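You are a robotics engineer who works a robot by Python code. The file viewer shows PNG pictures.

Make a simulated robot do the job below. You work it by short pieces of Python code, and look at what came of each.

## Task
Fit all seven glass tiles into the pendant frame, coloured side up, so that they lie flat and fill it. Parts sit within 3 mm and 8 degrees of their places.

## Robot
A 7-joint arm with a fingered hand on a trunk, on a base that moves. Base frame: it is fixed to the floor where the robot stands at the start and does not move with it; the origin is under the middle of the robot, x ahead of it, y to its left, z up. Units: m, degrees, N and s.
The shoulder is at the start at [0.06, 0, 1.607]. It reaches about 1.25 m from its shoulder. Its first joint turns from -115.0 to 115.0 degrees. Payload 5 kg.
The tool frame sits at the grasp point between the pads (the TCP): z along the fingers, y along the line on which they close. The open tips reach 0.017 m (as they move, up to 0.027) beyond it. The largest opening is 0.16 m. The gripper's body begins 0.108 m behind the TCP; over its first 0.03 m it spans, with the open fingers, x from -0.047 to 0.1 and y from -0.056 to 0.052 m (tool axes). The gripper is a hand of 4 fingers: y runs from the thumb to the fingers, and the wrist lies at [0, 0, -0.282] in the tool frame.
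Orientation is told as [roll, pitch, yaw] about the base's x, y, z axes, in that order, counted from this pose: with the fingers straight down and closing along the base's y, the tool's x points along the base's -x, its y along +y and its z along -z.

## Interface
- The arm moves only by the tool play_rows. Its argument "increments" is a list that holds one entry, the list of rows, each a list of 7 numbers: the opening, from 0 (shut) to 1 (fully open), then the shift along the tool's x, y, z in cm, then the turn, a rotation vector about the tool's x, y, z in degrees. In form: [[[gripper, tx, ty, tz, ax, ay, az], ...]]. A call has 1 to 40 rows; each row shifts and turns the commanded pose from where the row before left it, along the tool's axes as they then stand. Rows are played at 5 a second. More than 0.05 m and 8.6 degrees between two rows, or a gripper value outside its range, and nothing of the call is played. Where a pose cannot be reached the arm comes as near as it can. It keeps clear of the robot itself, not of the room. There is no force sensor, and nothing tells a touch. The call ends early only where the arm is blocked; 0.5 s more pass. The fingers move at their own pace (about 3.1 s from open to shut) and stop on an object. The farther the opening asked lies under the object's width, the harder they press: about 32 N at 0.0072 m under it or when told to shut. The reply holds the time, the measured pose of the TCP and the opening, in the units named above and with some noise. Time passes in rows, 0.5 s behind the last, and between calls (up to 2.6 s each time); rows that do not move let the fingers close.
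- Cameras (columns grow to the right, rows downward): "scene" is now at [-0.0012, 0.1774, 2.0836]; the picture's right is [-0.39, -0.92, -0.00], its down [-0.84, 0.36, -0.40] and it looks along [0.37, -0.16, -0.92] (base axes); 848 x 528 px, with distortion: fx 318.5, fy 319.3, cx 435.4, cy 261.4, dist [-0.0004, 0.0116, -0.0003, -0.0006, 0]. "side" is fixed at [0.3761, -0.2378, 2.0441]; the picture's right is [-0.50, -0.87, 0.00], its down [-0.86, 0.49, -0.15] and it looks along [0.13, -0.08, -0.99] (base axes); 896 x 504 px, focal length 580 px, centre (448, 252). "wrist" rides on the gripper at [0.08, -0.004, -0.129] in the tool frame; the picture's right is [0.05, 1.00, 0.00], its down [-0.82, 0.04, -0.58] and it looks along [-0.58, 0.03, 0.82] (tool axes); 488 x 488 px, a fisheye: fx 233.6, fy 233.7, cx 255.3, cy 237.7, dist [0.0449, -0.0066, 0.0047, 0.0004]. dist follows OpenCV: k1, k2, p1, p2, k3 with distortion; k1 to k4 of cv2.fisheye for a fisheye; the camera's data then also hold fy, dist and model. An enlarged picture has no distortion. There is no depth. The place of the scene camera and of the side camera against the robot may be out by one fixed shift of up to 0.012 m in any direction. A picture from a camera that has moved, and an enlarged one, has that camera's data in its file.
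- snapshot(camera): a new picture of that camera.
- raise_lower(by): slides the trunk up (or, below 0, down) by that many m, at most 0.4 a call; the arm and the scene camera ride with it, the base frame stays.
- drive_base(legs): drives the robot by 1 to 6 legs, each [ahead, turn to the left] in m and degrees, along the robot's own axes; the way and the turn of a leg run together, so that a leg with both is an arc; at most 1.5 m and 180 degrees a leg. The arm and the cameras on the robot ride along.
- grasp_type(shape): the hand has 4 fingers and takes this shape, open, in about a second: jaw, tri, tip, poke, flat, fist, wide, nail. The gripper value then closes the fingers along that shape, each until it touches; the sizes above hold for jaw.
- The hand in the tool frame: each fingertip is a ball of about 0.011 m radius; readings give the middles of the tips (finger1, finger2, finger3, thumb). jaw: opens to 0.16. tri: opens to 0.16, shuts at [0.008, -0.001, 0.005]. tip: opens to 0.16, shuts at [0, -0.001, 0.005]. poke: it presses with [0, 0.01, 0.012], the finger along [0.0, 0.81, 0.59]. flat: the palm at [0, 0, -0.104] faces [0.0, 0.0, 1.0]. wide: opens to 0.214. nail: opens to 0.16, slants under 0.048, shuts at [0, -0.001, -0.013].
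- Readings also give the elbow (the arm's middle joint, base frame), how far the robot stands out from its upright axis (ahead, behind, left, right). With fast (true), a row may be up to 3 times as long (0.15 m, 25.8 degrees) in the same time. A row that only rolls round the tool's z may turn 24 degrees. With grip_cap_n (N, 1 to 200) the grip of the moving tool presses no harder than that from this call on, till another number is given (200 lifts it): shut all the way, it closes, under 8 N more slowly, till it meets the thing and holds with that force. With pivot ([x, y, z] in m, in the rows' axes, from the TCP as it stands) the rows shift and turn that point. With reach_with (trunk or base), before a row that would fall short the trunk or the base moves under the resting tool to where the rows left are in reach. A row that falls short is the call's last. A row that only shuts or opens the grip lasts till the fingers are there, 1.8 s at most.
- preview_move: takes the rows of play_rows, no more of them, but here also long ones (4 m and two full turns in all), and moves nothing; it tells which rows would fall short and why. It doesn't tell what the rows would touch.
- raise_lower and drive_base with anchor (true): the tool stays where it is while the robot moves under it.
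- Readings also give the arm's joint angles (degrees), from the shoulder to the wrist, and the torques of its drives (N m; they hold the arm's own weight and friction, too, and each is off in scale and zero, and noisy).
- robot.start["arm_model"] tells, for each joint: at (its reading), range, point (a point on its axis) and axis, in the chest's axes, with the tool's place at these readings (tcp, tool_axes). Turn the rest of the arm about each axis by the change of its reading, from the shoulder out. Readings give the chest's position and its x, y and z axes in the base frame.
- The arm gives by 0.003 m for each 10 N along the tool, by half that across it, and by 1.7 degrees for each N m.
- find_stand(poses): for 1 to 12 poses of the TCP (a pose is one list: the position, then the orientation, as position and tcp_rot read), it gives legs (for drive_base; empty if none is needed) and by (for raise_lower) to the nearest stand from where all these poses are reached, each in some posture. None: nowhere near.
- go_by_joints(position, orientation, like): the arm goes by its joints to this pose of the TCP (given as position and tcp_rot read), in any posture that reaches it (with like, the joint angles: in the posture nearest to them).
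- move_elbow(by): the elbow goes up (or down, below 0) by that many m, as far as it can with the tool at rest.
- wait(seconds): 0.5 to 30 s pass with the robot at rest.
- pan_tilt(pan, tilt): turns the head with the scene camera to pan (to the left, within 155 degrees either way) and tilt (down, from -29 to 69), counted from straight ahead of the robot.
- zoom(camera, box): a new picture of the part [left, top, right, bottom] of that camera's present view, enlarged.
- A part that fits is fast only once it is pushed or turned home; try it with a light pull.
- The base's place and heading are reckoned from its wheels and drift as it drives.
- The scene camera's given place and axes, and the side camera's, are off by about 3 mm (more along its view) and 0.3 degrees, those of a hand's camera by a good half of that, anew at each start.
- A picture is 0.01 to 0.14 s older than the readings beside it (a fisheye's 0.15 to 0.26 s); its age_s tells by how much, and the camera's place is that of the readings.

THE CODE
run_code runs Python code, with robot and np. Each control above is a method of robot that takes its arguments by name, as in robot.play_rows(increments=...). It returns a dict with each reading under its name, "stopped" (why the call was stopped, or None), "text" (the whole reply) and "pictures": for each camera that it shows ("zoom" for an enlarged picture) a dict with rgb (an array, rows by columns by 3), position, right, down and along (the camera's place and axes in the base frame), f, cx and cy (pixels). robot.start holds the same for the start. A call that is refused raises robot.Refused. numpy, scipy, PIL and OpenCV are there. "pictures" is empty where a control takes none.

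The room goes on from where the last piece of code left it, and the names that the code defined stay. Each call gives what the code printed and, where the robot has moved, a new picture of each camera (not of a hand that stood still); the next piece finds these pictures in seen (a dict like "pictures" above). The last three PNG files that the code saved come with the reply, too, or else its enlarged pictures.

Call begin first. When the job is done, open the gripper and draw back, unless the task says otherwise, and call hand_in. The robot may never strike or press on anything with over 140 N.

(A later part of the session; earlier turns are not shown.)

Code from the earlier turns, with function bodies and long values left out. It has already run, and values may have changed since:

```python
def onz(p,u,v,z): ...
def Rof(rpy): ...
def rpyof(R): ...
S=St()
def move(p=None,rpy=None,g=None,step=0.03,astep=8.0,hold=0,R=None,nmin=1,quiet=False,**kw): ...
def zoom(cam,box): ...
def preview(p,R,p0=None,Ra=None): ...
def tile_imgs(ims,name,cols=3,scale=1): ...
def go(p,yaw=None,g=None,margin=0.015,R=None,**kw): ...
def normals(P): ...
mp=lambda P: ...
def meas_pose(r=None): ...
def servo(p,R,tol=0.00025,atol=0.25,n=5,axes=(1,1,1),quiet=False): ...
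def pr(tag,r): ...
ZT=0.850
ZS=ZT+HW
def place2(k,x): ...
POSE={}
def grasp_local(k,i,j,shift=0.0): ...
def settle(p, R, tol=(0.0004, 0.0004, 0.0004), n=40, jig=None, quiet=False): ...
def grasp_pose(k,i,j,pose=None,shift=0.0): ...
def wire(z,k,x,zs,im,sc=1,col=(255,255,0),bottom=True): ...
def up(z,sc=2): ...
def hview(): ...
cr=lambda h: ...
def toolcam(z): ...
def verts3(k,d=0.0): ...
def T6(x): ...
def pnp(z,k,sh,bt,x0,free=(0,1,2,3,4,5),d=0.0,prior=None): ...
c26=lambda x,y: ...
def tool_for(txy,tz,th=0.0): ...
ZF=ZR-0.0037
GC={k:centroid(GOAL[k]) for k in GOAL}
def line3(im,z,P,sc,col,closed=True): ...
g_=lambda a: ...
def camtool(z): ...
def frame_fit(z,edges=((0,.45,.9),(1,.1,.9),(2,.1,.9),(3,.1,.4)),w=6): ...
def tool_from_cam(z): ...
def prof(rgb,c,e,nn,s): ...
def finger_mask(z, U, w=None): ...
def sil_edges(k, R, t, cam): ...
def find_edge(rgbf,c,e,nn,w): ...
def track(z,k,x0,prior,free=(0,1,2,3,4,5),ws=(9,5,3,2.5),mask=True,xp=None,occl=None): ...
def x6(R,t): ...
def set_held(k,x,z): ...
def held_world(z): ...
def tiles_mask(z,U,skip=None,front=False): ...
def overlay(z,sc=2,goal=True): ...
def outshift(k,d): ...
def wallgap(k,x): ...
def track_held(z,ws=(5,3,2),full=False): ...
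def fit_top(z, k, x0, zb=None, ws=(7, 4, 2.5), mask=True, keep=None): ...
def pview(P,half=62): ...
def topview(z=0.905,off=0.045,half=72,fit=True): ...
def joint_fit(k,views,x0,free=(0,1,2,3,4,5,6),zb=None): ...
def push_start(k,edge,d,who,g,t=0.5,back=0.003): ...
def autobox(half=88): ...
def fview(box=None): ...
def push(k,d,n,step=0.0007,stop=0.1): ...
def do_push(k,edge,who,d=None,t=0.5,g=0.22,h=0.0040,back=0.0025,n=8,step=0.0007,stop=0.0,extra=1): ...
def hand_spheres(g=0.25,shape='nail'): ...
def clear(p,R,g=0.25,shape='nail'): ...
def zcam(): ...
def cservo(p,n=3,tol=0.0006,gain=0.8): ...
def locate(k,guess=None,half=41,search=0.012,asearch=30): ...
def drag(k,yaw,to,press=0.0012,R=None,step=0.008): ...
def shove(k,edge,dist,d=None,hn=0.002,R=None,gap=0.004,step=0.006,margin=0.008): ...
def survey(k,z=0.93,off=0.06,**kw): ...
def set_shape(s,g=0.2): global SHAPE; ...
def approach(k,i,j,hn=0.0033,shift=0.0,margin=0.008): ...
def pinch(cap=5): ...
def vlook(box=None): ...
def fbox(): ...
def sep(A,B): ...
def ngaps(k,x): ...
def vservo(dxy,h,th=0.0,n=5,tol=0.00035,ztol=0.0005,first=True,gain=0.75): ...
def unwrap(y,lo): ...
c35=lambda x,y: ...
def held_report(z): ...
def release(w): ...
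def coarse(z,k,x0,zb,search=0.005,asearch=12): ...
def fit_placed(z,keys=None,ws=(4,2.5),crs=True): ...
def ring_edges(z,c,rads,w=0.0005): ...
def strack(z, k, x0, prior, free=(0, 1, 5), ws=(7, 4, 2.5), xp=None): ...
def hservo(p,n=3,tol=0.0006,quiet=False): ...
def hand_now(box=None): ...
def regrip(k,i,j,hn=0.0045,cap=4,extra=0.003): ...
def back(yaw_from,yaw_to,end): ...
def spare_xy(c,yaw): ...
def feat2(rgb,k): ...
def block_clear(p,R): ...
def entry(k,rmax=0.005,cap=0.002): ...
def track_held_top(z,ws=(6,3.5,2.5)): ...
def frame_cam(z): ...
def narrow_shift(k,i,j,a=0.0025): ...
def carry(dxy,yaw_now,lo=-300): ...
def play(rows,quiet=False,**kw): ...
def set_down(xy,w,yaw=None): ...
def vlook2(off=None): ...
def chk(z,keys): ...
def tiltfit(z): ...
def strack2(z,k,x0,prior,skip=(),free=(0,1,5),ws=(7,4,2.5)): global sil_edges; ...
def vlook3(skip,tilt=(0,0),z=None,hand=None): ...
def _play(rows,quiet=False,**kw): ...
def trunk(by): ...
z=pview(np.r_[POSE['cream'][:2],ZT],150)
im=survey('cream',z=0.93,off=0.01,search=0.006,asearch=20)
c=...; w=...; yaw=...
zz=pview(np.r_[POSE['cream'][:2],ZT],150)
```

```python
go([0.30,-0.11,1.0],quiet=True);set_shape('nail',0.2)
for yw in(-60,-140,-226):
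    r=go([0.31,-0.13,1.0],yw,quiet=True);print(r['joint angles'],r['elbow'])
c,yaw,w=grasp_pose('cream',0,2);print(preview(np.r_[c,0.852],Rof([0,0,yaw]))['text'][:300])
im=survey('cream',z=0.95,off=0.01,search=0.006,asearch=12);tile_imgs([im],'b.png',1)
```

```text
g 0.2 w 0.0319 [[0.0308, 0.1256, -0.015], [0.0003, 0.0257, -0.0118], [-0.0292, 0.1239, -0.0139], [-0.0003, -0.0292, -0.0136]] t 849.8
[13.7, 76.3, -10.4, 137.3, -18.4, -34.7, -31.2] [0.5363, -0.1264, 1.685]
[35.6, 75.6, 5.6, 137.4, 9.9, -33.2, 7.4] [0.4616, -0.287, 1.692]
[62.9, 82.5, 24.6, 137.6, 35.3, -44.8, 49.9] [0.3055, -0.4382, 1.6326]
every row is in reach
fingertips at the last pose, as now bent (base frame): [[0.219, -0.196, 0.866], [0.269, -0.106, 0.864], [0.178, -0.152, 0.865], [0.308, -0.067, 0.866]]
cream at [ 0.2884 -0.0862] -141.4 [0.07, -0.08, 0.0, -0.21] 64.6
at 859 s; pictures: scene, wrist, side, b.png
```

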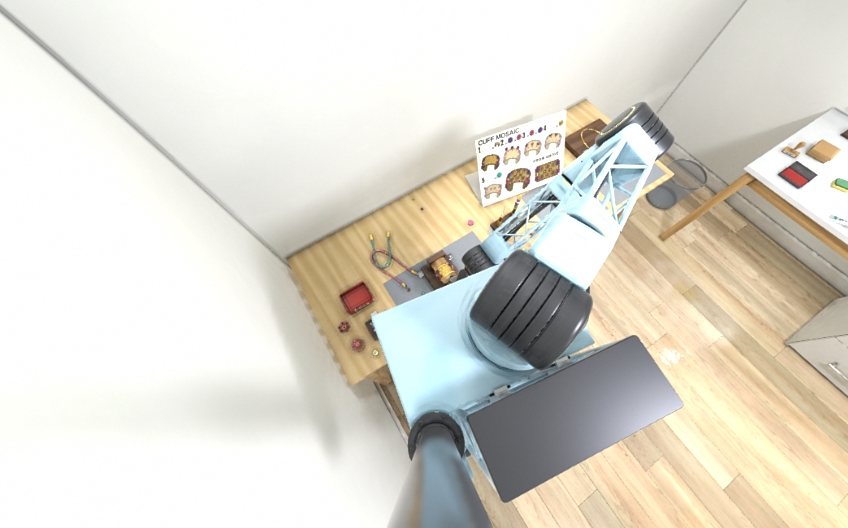

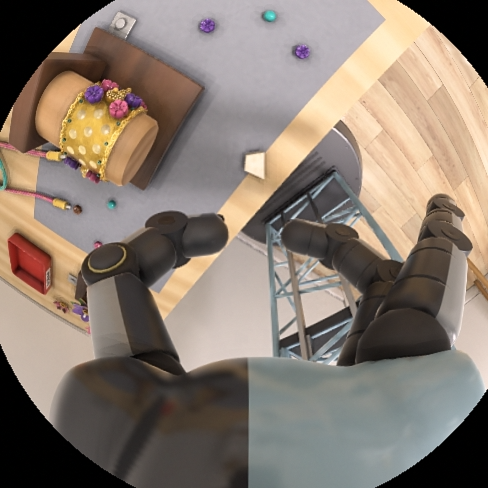

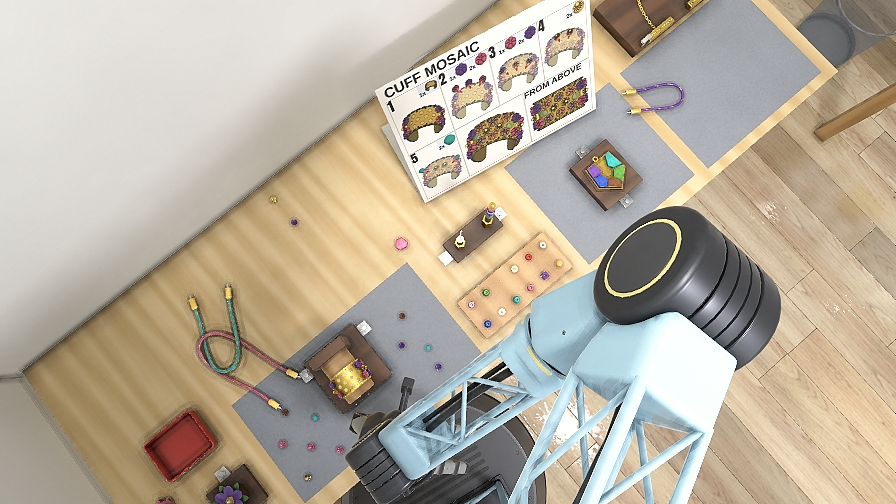

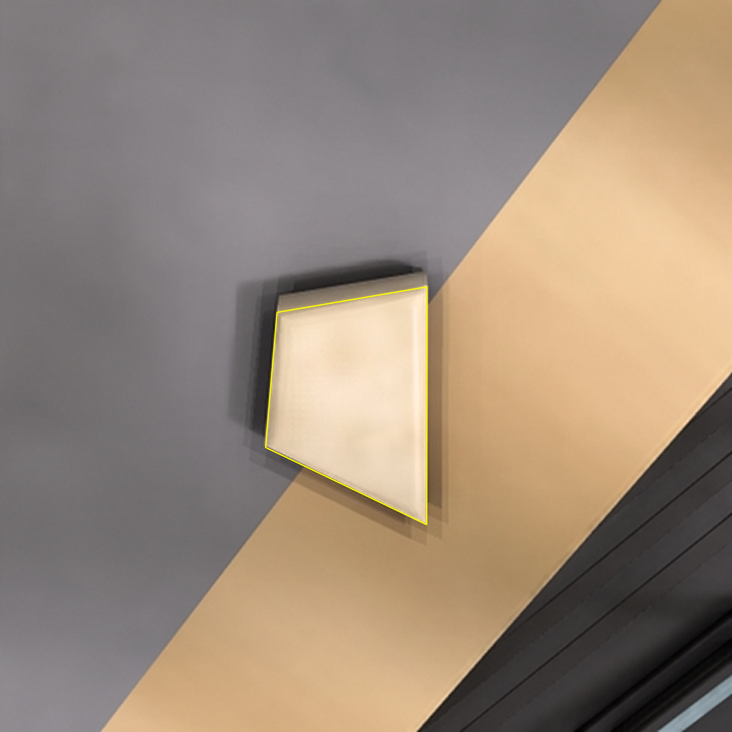

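```python
c,yaw,w=grasp_pose('cream',0,2)
go(np.r_[c,0.90],yaw,g=(w+0.010)/0.16,hold=1,margin=0.008,step=0.015)
z1=zoom('wrist',[0,80,280,360]);z2=zoom('side',[290,340,430,480]);tile_imgs([z1['rgb'],z2['rgb']],'b.png',2,1.5)
```

```text
t 860.7 pos [0.288, -0.0867, 0.901] rot [-0.5, -0.4, 134.6] w 0.028 stop None | cmd [ 0.2886 -0.086   0.9   ] [ -0.    0.  134.5]
at 861 s; pictures: scene, wrist, side
```

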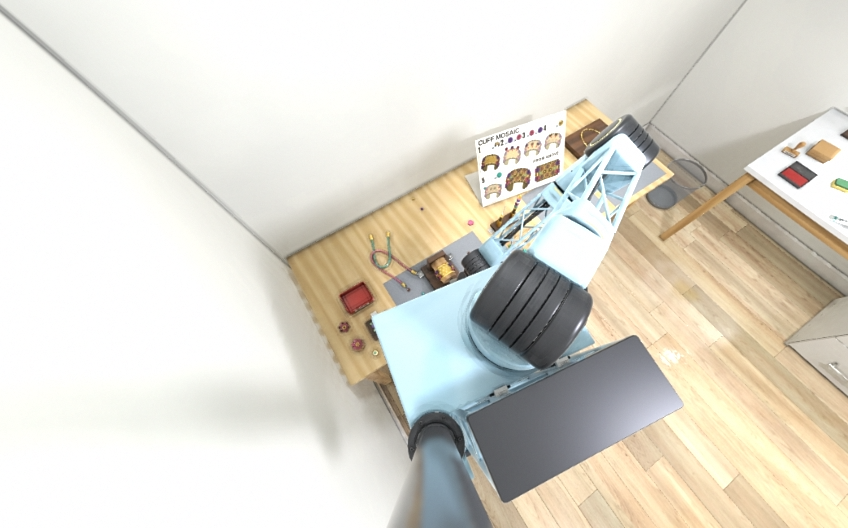

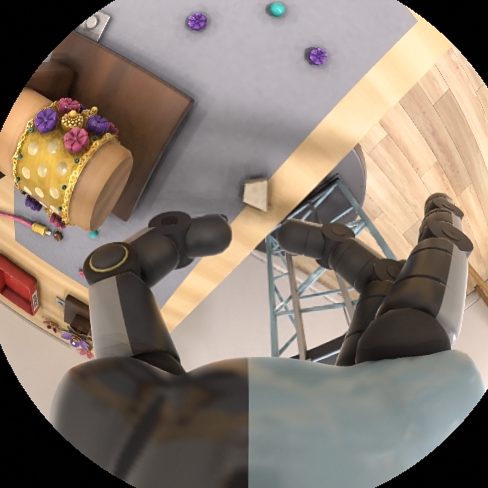

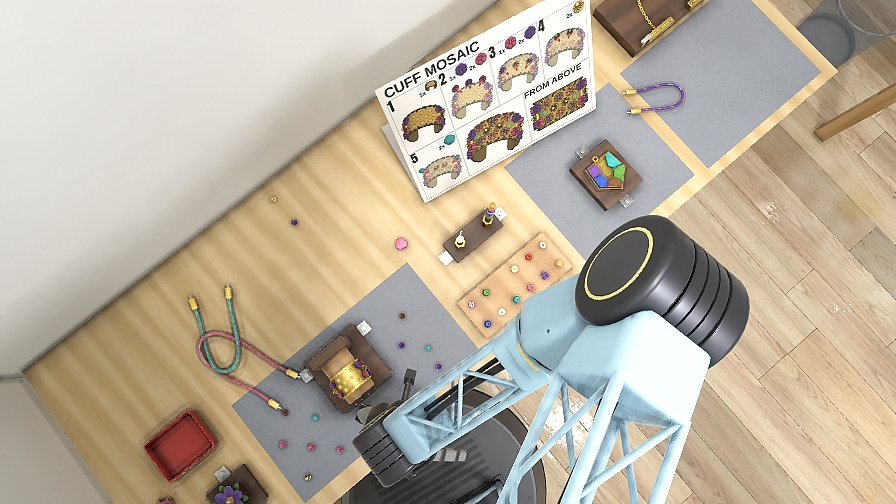

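```python
im=approach('cream',0,2,hn=0.0036);tile_imgs([im],'c.png',1);print(S.hz)
```

```text
grasp cream [ 0.2886 -0.086 ] 134.5 18.6
  err [-1.11  0.93 11.92] -0.6 [-0.04, 0.01, -0.02, 0.06]
  err [-0.46  0.31  1.65] -0.3 [0.04, -0.05, 0.0, -0.13]
  err [-0.92  0.66 -1.07] -0.6 [-0.07, -0.02, -0.04, -0.16]
  err [ 1.32 -0.82  1.77] -0.2 [0.08, -0.03, 0.02, -0.12]
0.005373011147168705
at 866 s; pictures: scene, wrist, side, c.png
```

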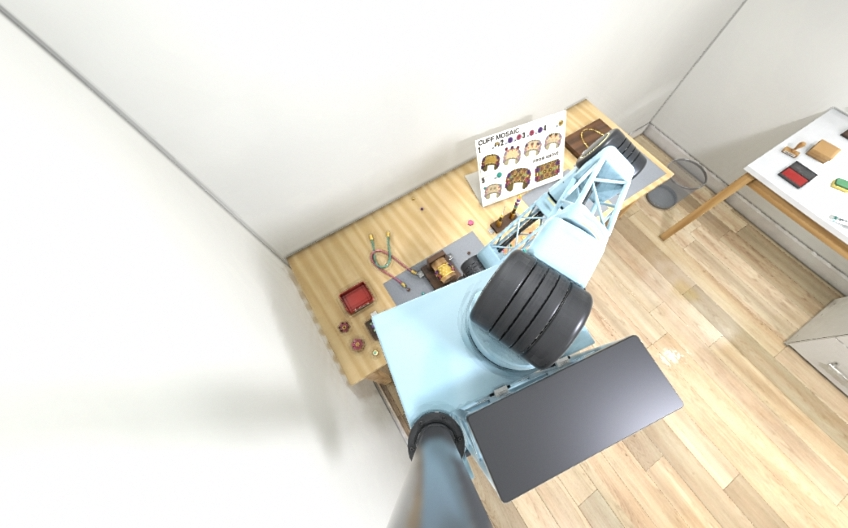

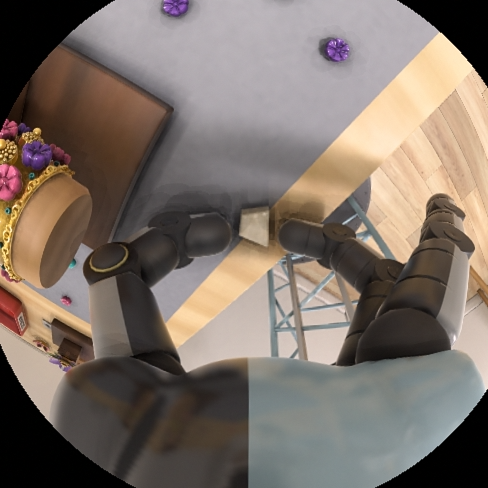

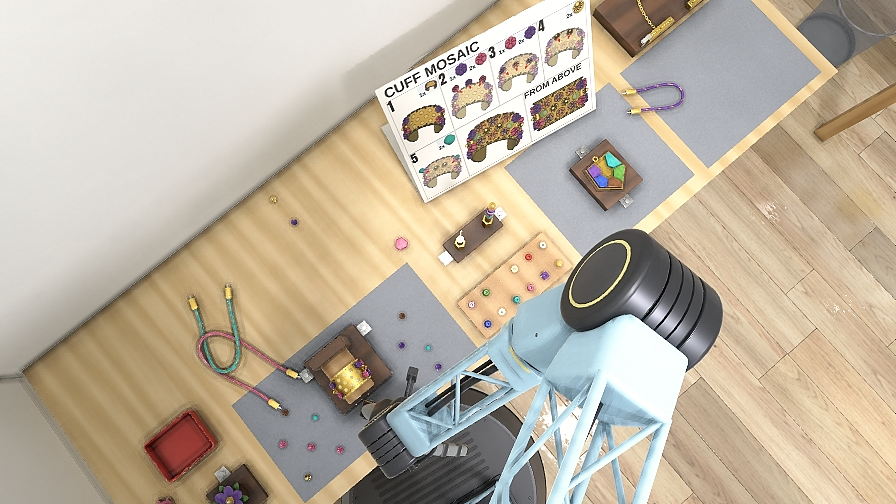

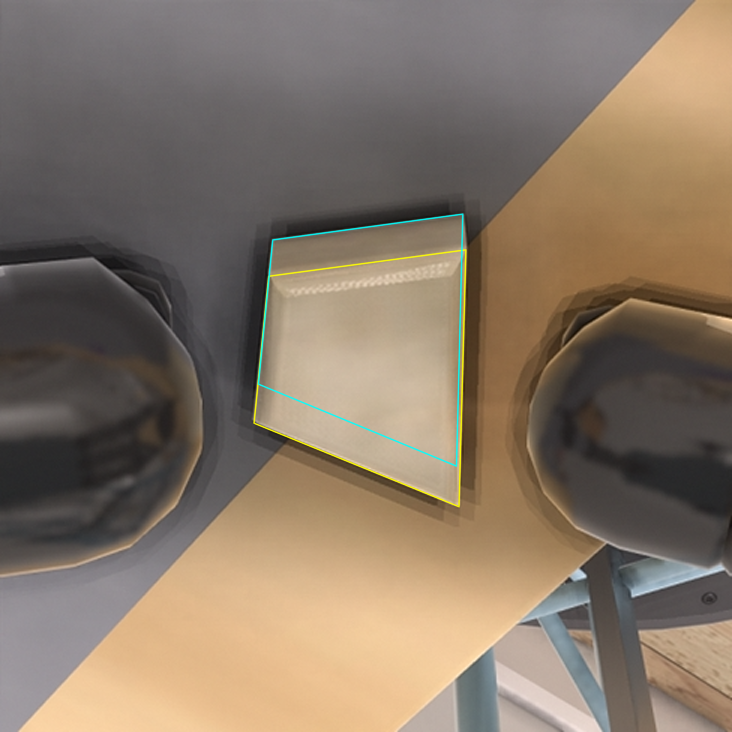

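```python
def avgview(n=5):
    zs=[hview() for i in range(n)];P=np.array([z['position'] for z in zs]);z=dict(zs[-1]);z['position']=P.mean(0)
    for a in('right','down','along'):
        v=np.mean([q[a] for q in zs],0);z[a]=v/np.linalg.norm(v)
    print('  cam z scatter',((P[:,2]-P[:,2].mean())*1e3).round(1));return z
def fine(k,i,j,hn=0.0036,shift=0.0,n=3):
    for it in range(n+1):
        z=avgview();x,obs,e=fit_top(z,k,np.r_[POSE[k][:2],ZT,0,0,POSE[k][2]],zb=ZT,ws=(16,8,4,2.5));tp_,Rt=tool_from_cam(z)
        c,yaw,w=grasp_pose(k,i,j,x[[0,1,5]],shift);err=np.r_[c,ZT+hn]-tp_;print('  err',(-err*1e3).round(2),e)
        if it==n or (np.abs(err[:2]).max()<0.001 and abs(err[2])<0.0005):break
        move(S.p+err*0.7,step=0.004,hold=1,quiet=True)
    POSE[k]=x[[0,1,5]];S.pre=(k,z,x,w);S.hz=tp_[2]-ZT;im=up(z,1.5);wire(z,k,POSE[k],ZS,im,1.5);return im
im=fine('cream',0,2);print(S.hz)
if 0.0028<S.hz<0.0045: pinch()
```

```text
cam z scatter [-0. -0. -0.  0. -0.]
  err [ 1.33 -0.84  1.77] [0.08, -0.04, 0.02, -0.11]
  cam z scatter [-0.  0.  0.  0.  0.]
  err [0.82 0.41 0.67] [0.08, -0.03, 0.02, -0.1]
  cam z scatter [-0.  0. -0. -0.  0.]
  err [-0.92  0.25 -1.28] [-0.02, -0.03, -0.02, -0.15]
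  cam z scatter [-0. -0. -0. -0.  0.]
  err [ 0.31 -0.47  0.07] [0.04, -0.05, -0.0, -0.14]
0.0036661284154489993
g 0.12231886943668954 w 0.0192 [[0.03, 0.1187, -0.0101], [0.0005, 0.0199, -0.0099], [-0.0298, 0.1246, -0.0151], [0.0005, -0.0229, -0.0146]] t 879.8
g 0.09106886943668953 w 0.0147 [[0.0301, 0.1246, -0.0158], [0.0003, 0.0169, -0.0122], [-0.0299, 0.1245, -0.0135], [0.0001, -0.021, -0.0142]] t 880.7
g 0.05981886943668954 w 0.0121 [[0.0308, 0.1126, -0.0031], [0.0001, 0.0163, -0.0121], [-0.0298, 0.1077, -0.003], [-0.0013, -0.0189, -0.0141]] t 882.0
g 0.03481886943668954 w 0.0121 [[0.0304, 0.1018, 0.0008], [0.0001, 0.0163, -0.0121], [-0.0303, 0.1001, 0.0023], [-0.0013, -0.0189, -0.0141]] t 882.9
held [-1.61  0.5   5.39] [  -0.1    0.3 -141.2] q 0.0 75 w 0.0121 hz0 3.67
held [-1.63  0.69  5.59] [  -0.9    0.8 -140.7] q 0.14 74 w 0.0121 hz0 3.67
held [-1.7   0.68  5.71] [  -0.7    0.9 -140.8] q 0.17 73 w 0.0121 hz0 3.67
at 889 s; pictures: scene, wrist, side, a.png
```

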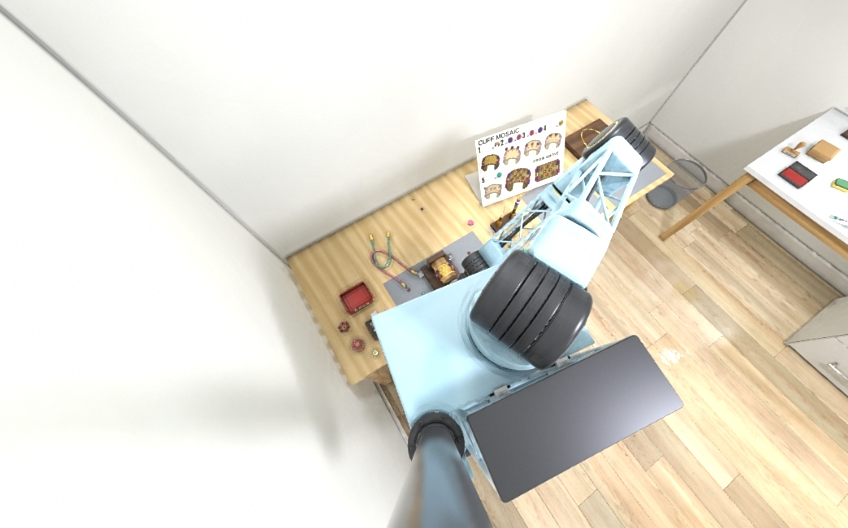

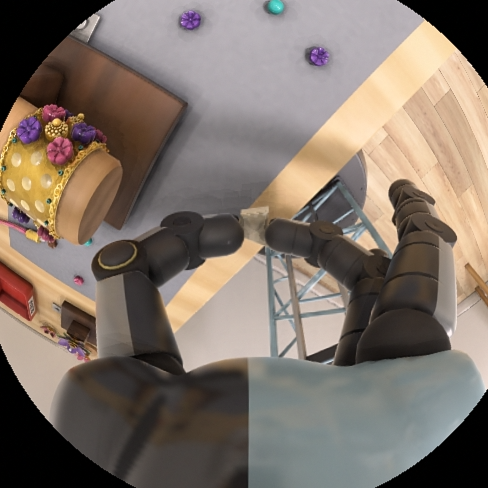

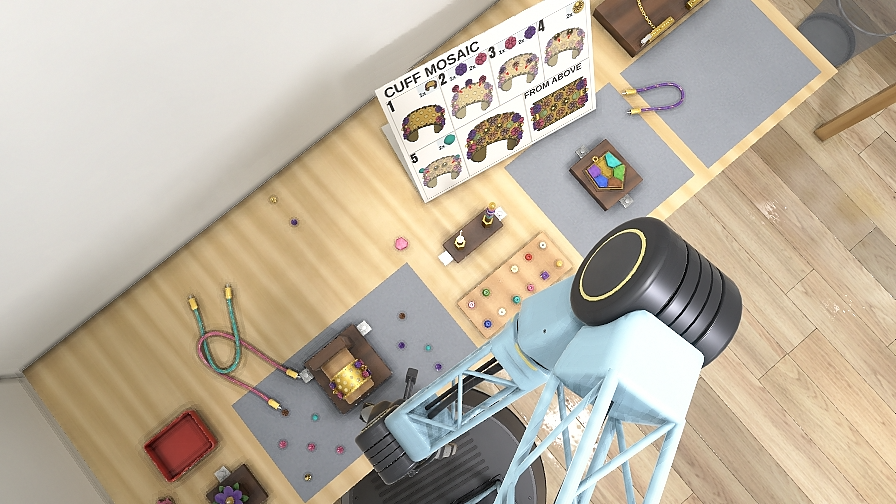

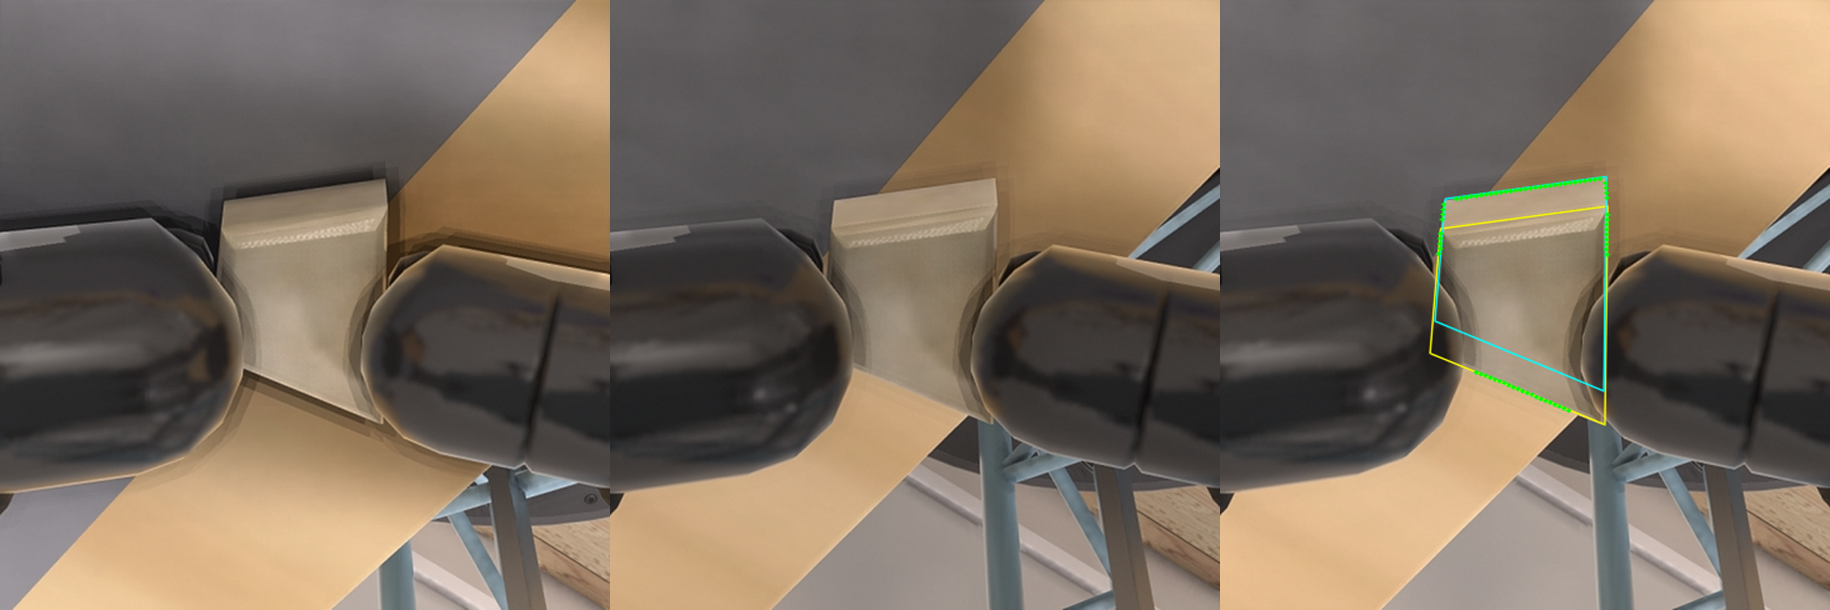

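```python
go([0.30,-0.10,0.94],step=0.012,quiet=True,margin=0.008)
go([0.34,-0.14,1.02],step=0.018,quiet=True,margin=0.008)
for w_,yw in (([0.43,-0.24,1.10],-160),([0.43,-0.50,1.10],-70),([0.42,-0.68,1.02],5)):
    r=go(w_,yw,step=0.018,astep=4.5,quiet=True);print(r['width'],r['joint angles'])
trunk(-0.06)
R=Rof([0,0,5]);print(preview(np.array([0.407,-0.695,0.852]),R)['text'][:200],clear(np.array([0.407,-0.695,0.854]),R),block_clear(np.array([0.407,-0.695,0.854]),R))
h=hview();tile_imgs([up(S.h,1.5),up(h,1.5)],'c.png',2)
```

```text
0.012 [37.3, 58.0, 3.9, 128.1, 26.8, -6.8, 8.0]
0.012 [60.3, 62.4, 8.3, 102.8, -26.0, 16.6, -51.8]
0.012 [79.2, 82.6, 28.9, 71.0, -49.3, 38.8, -127.7]
trunk [0.0003, 0.0001, 1.551] [0.4202, -0.6794, 0.9599] [ 0.42   -0.68    0.9563] [0.1749, -0.4858, 1.5817]
every row is in reach
fingertips at the last pose, as now bent (base frame): [[0.369, -0.598, 0.853], [0.407, -0.679, 0.867], [0.429, -0.592, 0.853], [0.41, -0.713, 0.869]] {'post': np.float64(0.13504421000055813), 'cuff': np.float64(0.45439750269535184), 'card': np.float64(0.19050325810995822), 'wall': np.float64(0.4880326940580281), 'beads': np.float64(0.027782383121182242)} 0.0484
at 907 s; pictures: scene, wrist, side, c.png
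```

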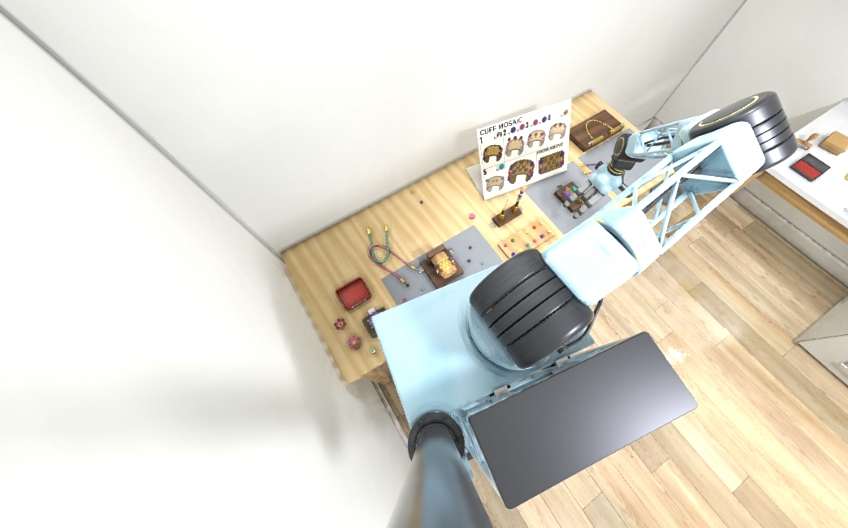

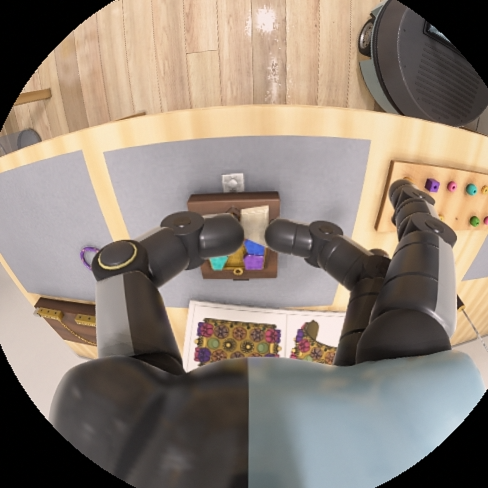

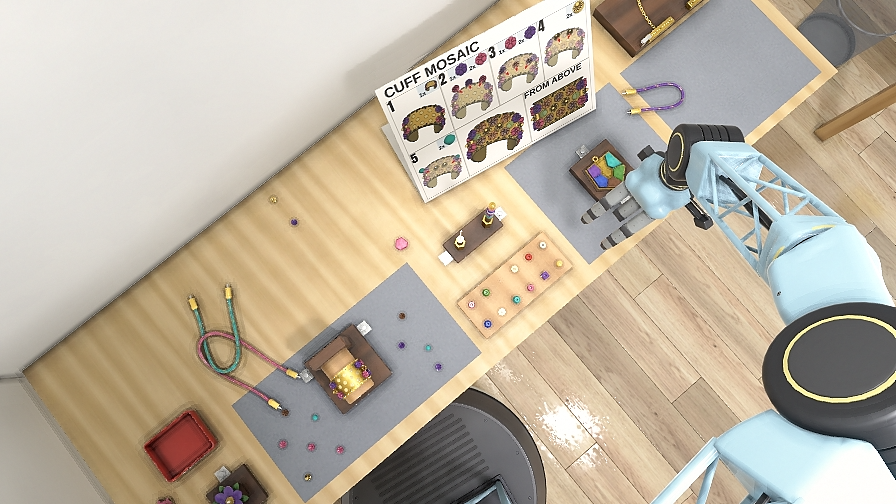

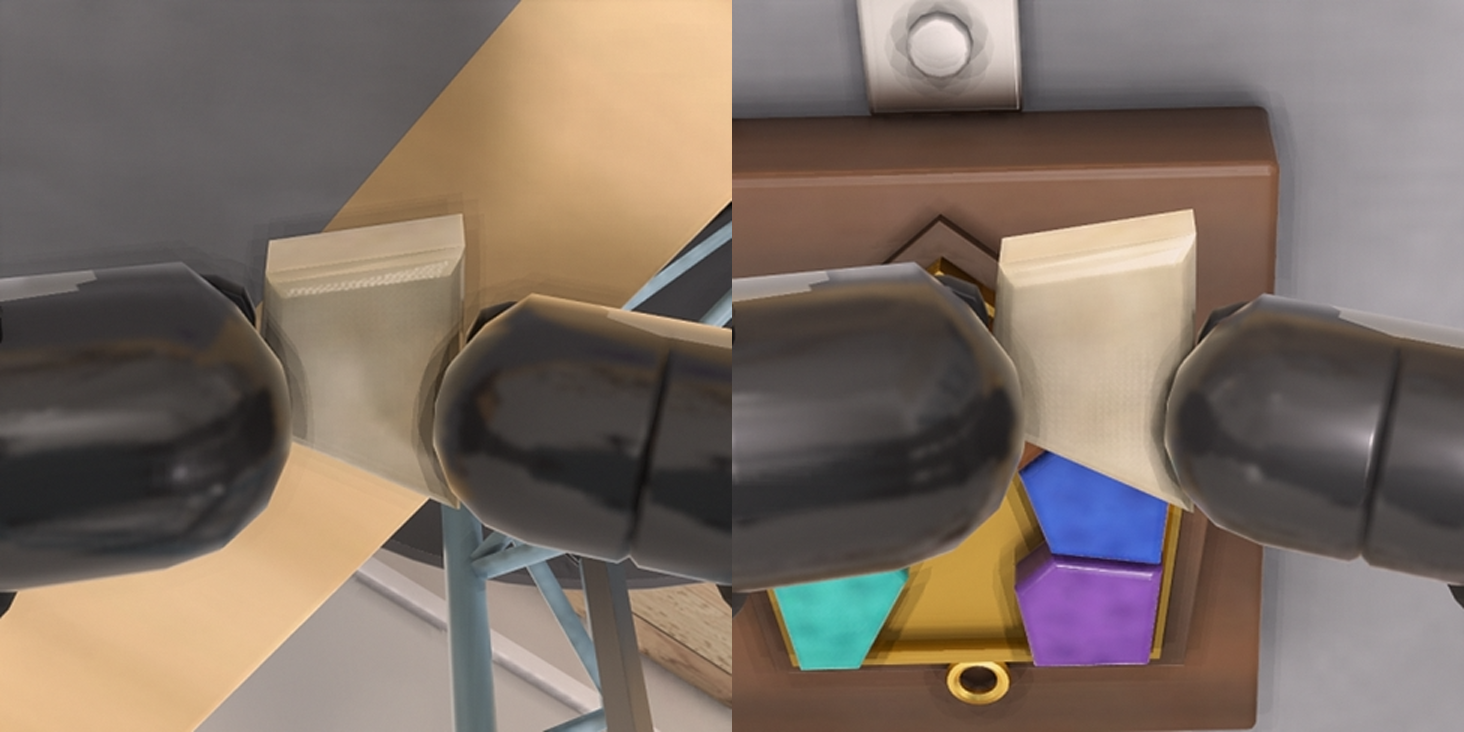

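```python
h=set_down([0.404,-0.695],0.0186,yaw=5)
go([0.41,-0.69,0.95],quiet=True)
go([0.41,-0.69,0.96],-85,quiet=True);go([0.41,-0.69,0.95],-175,quiet=True)
im=survey('cream',z=0.91,off=0.03,search=0.008,asearch=15)
c,yaw,w=grasp_pose('cream',2,0);print(c,yaw,w,spare_xy(c,yaw),block_clear(np.r_[c,0.854],Rof([0,0,yaw])))
tile_imgs([up(h,1.5),im],'c.png',2)
```

```text
block 0.0492 [[0.423, -0.568], [0.425, -0.593], [0.363, -0.573], [0.365, -0.598]]
  cam-based err [1.44 1.16 2.38]
hand height 9.1 [ 0.7 -0.3  5.3] [[0.0293, 0.1005, 0.001], [-0.0004, 0.0159, -0.012], [-0.0299, 0.1018, 0.0027], [-0.0001, -0.0182, -0.0139]]
cream at [ 0.4067 -0.693 ] 89.5 [0.13, 0.01, 0.05, None] 58.7
[ 0.4068 -0.6946] -174.56157842993963 0.018571019109870326 [[0.389, -0.822], [0.386, -0.797], [0.449, -0.816], [0.446, -0.791]] 0.0341
at 927 s; pictures: scene, wrist, side, c.png
```

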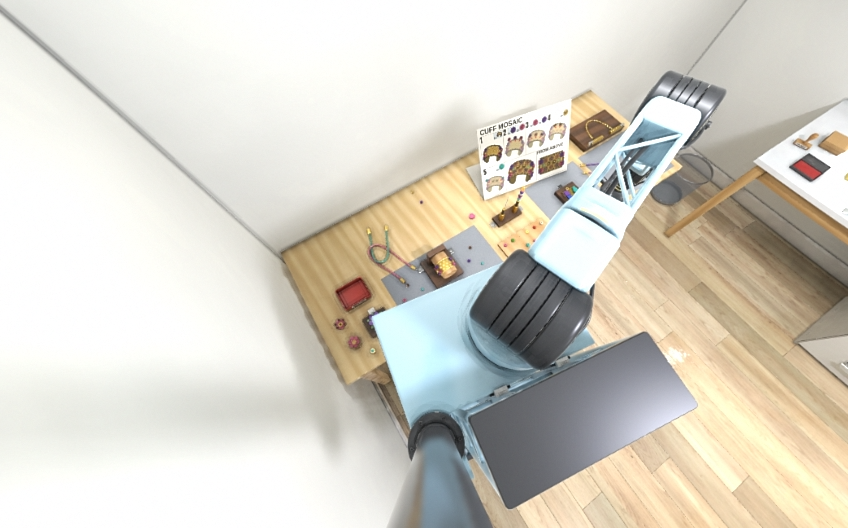

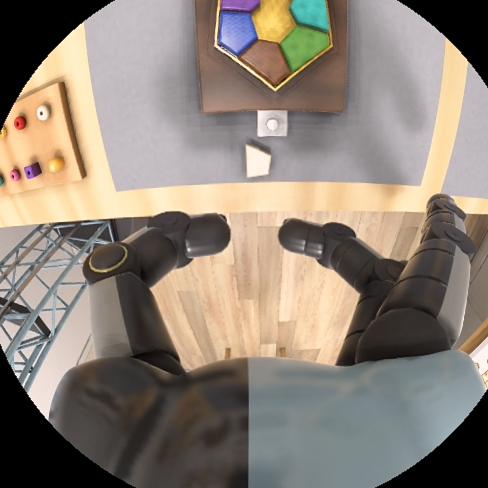

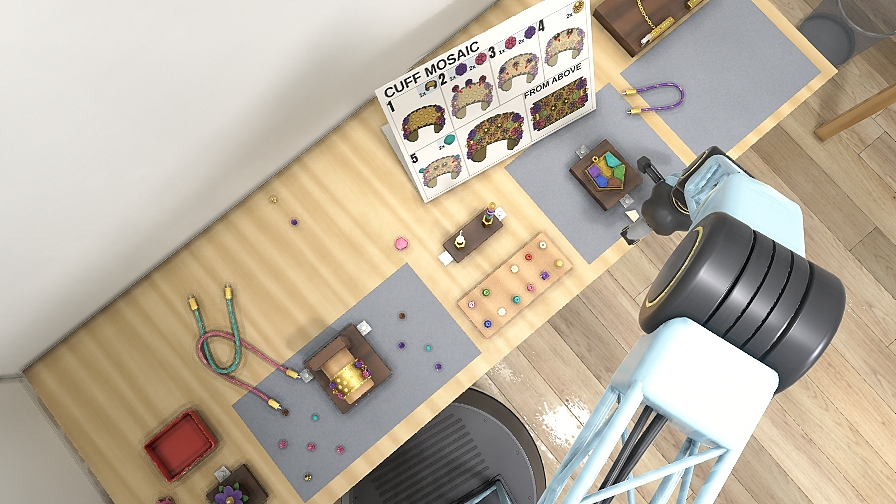

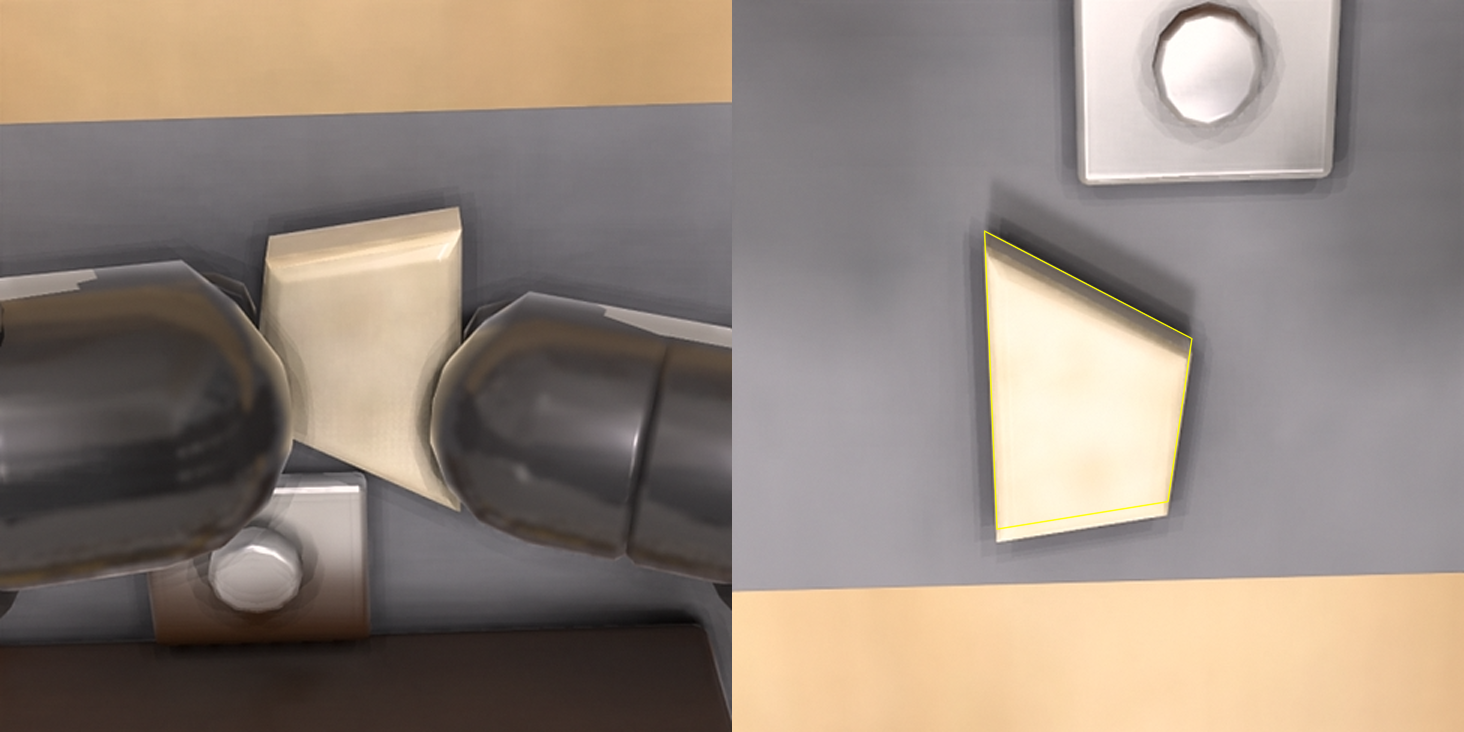

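```python
POSE['cream'][:2]+=[-0.0013,0]
im=approach('cream',2,0,hn=0.004);tile_imgs([im],'c.png',1);print(S.hz)
```

```text
grasp cream [ 0.4055 -0.6946] -174.6 18.6
  err [-5.67  1.31 12.79] -0.1 [0.22, 0.01, 0.04, None]
  err [2.53 0.1  1.49] -0.4 [-0.1, 0.01, -0.04, 0.01]
  err [-0.67 -0.15 -0.72] -0.3 [-0.18, -0.08, -0.11, -0.1]
  err [ 1.08 -0.58  1.25] -0.4 [-0.09, 0.02, -0.02, 0.03]
0.005249442276299199
at 934 s; pictures: scene, wrist, side, c.png
```

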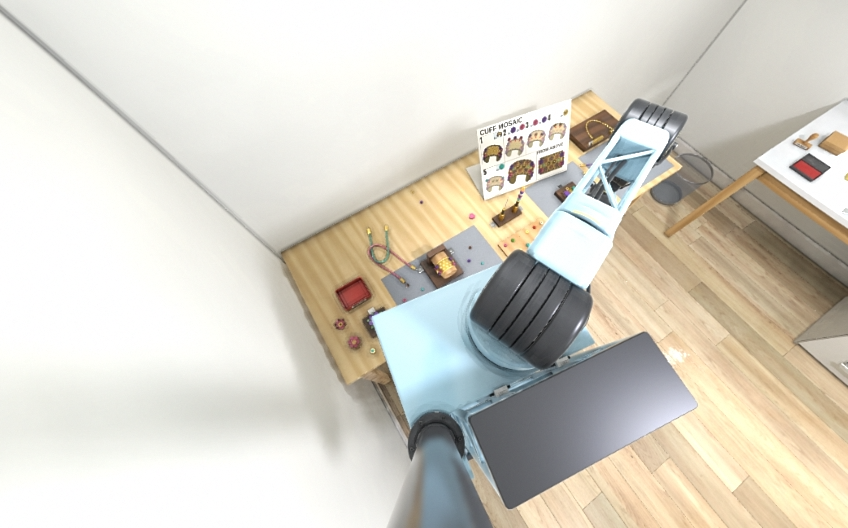

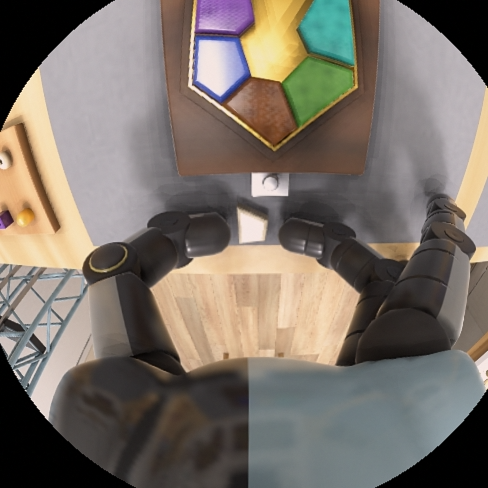

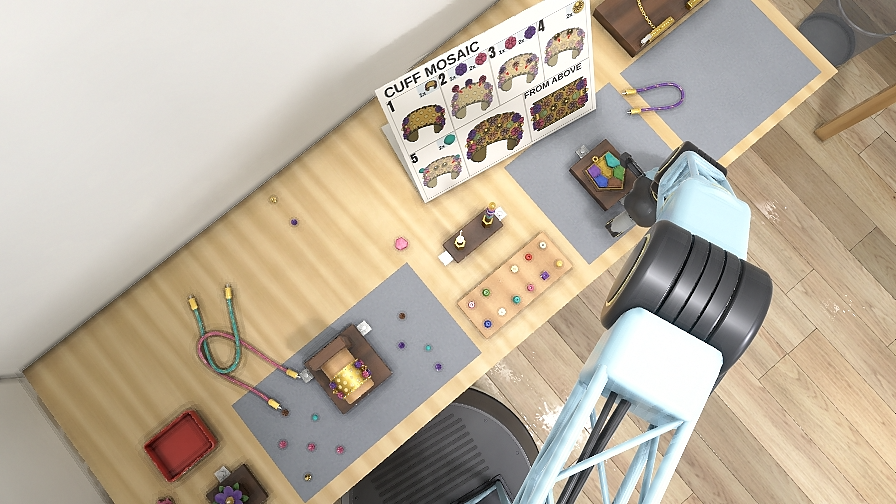

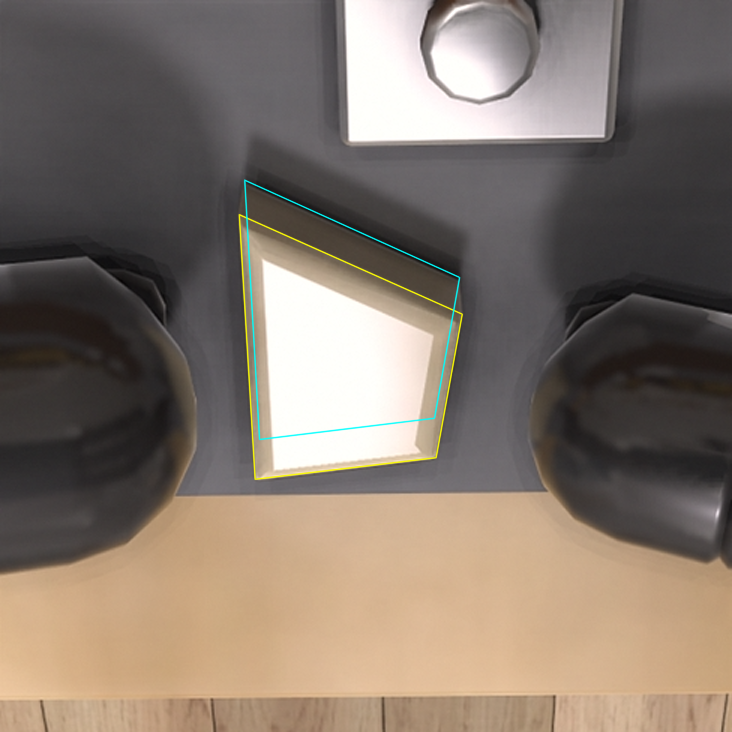

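```python
def fine(k,i,j,hn=0.0036,shift=0.0,n=4,gain=0.55):
    for it in range(n+1):
        z=hview();x,obs,e=fit_top(z,k,np.r_[POSE[k][:2],ZT,0,0,POSE[k][2]],zb=ZT,ws=(8,4,2.5));tp_,Rt=tool_from_cam(z)
        c,yaw,w=grasp_pose(k,i,j,x[[0,1,5]],shift);err=np.r_[c,ZT+hn]-tp_;print('  err',(-err*1e3).round(2),e)
        if it==n or (np.abs(err[:2]).max()<0.001 and abs(err[2])<0.0005):break
        move(S.p+err*gain,step=0.004,hold=1,quiet=True)
    POSE[k]=x[[0,1,5]];S.pre=(k,z,x,w);S.hz=tp_[2]-ZT;im=up(z,1.5);wire(z,k,POSE[k],ZS,im,1.5);return im
im=fine('cream',2,0,hn=0.0039);print(S.hz)
if 0.0030<S.hz<0.0046: pinch()
```

```text
err [ 1.09 -0.58  1.35] [-0.09, 0.02, -0.02, 0.03]
  err [ 0.45  0.46 -0.19] [-0.11, -0.0, -0.04, -0.0]
0.00370556282375456
g 0.12231886943668954 w 0.019 [[0.0303, 0.1211, -0.0121], [0.0, 0.0193, -0.0119], [-0.0302, 0.1212, -0.0115], [0.0001, -0.0237, -0.014]] t 936.5
g 0.09106886943668953 w 0.0153 [[0.03, 0.1236, -0.0149], [-0.0002, 0.0172, -0.0119], [-0.0296, 0.1242, -0.0142], [0.0003, -0.0204, -0.0135]] t 937.8
g 0.05981886943668954 w 0.0118 [[0.0302, 0.1159, -0.0078], [-0.0002, 0.0164, -0.0123], [-0.0296, 0.1168, -0.0079], [0.0004, -0.0194, -0.014]] t 939.1
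g 0.03481886943668954 w 0.0114 [[0.03, 0.1056, -0.0012], [0.0, 0.0165, -0.0107], [-0.0302, 0.1047, -0.0003], [0.0004, -0.0194, -0.014]] t 940.0
held [-0.84 -1.56  5.  ] [-0.2 -2.5 86.5] q 0.02 76 w 0.0114 hz0 3.71
held [-1.2  -1.94  6.47] [ 2.  -4.7 85.4] q 0.1 74 w 0.0114 hz0 3.71
held [-1.2  -1.96  6.46] [ 2.1 -4.7 85.4] q 0.11 74 w 0.0114 hz0 3.71
at 946 s; pictures: scene, wrist, side, a.png
```

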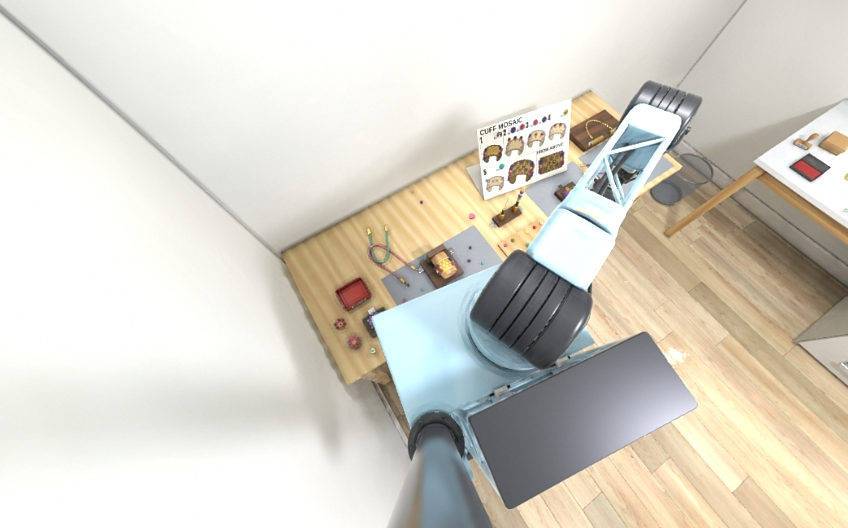

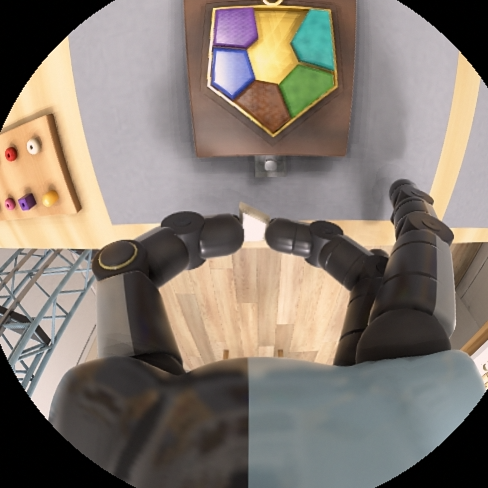

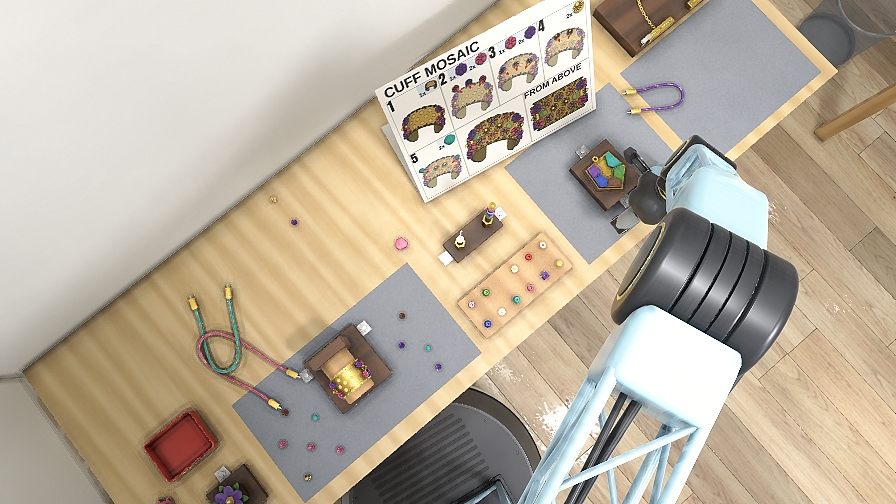

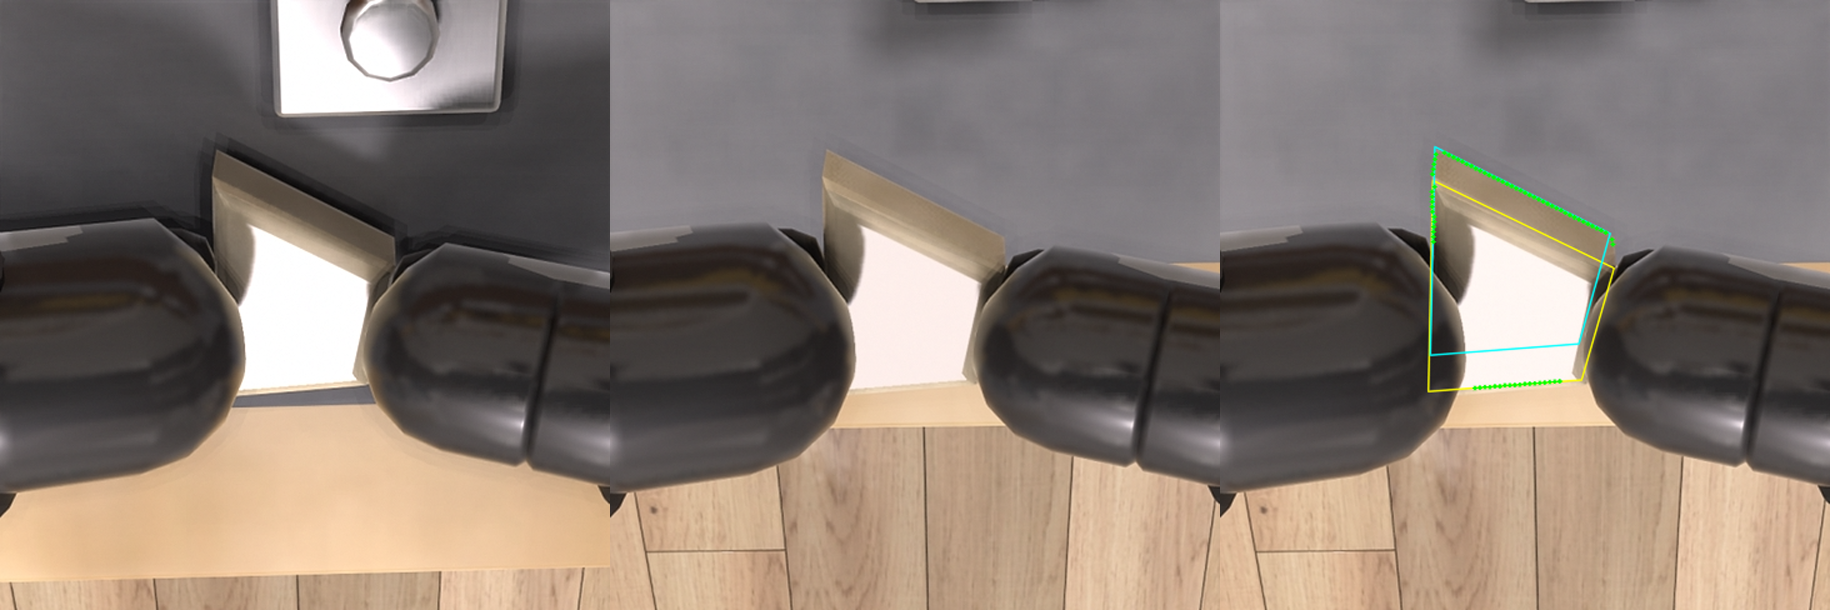

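```python
x,e=track_held_top(S.h);print(S.held[2]*1e3,e,np.degrees(x[5]));href=S.h
dxy=entry('cream');p,R=tool_for(GC['cream']+dxy,ZF+0.03);print(rpyof(R),block_clear(p-[0,0,.03],R))
go([S.p[0],S.p[1],0.92],step=0.008,quiet=True)
go(np.r_[p[:2],0.92],R=R,step=0.012,astep=4,quiet=True)
go(p,R=R,step=0.006,hold=2,quiet=True)
x=vlook();chk(S.z,['teal','purple','green']);tile_imgs([overlay(S.z,2),up(S.z,2)],'c.png',2)
```

```text
[-0.6152 -1.3207  3.7128] (0.47, 57) 86.2398424802175
entry (np.float64(0.17999999999999952), array([0.0005, 0.    ]), [0.38], {'purple': 0.45, 'teal': 0.23})
[ 0.      0.     99.3807] 0.0114
tile d [-0.49  1.64] h 28.76 th 1.0 gaps [0.81] {'purple': -1.51, 'teal': 1.39} | hand [-0.1 -1.7  3.7] w 0.0114 (0.17, 58) [ 0 44  4 24  0 44] 0.02
     teal shift [0.04 0.16] 0.1 [0.07, 0.02, 0.15, 0.05, 0.13]
     purple shift [-0.04  0.33] 3.4 [None, None, None, -0.02, None]
     green shift [0.03 0.01] -0.1 [0.14, 0.08, 0.03, 0.29, 0.05]
at 954 s; pictures: scene, wrist, side, c.png
```

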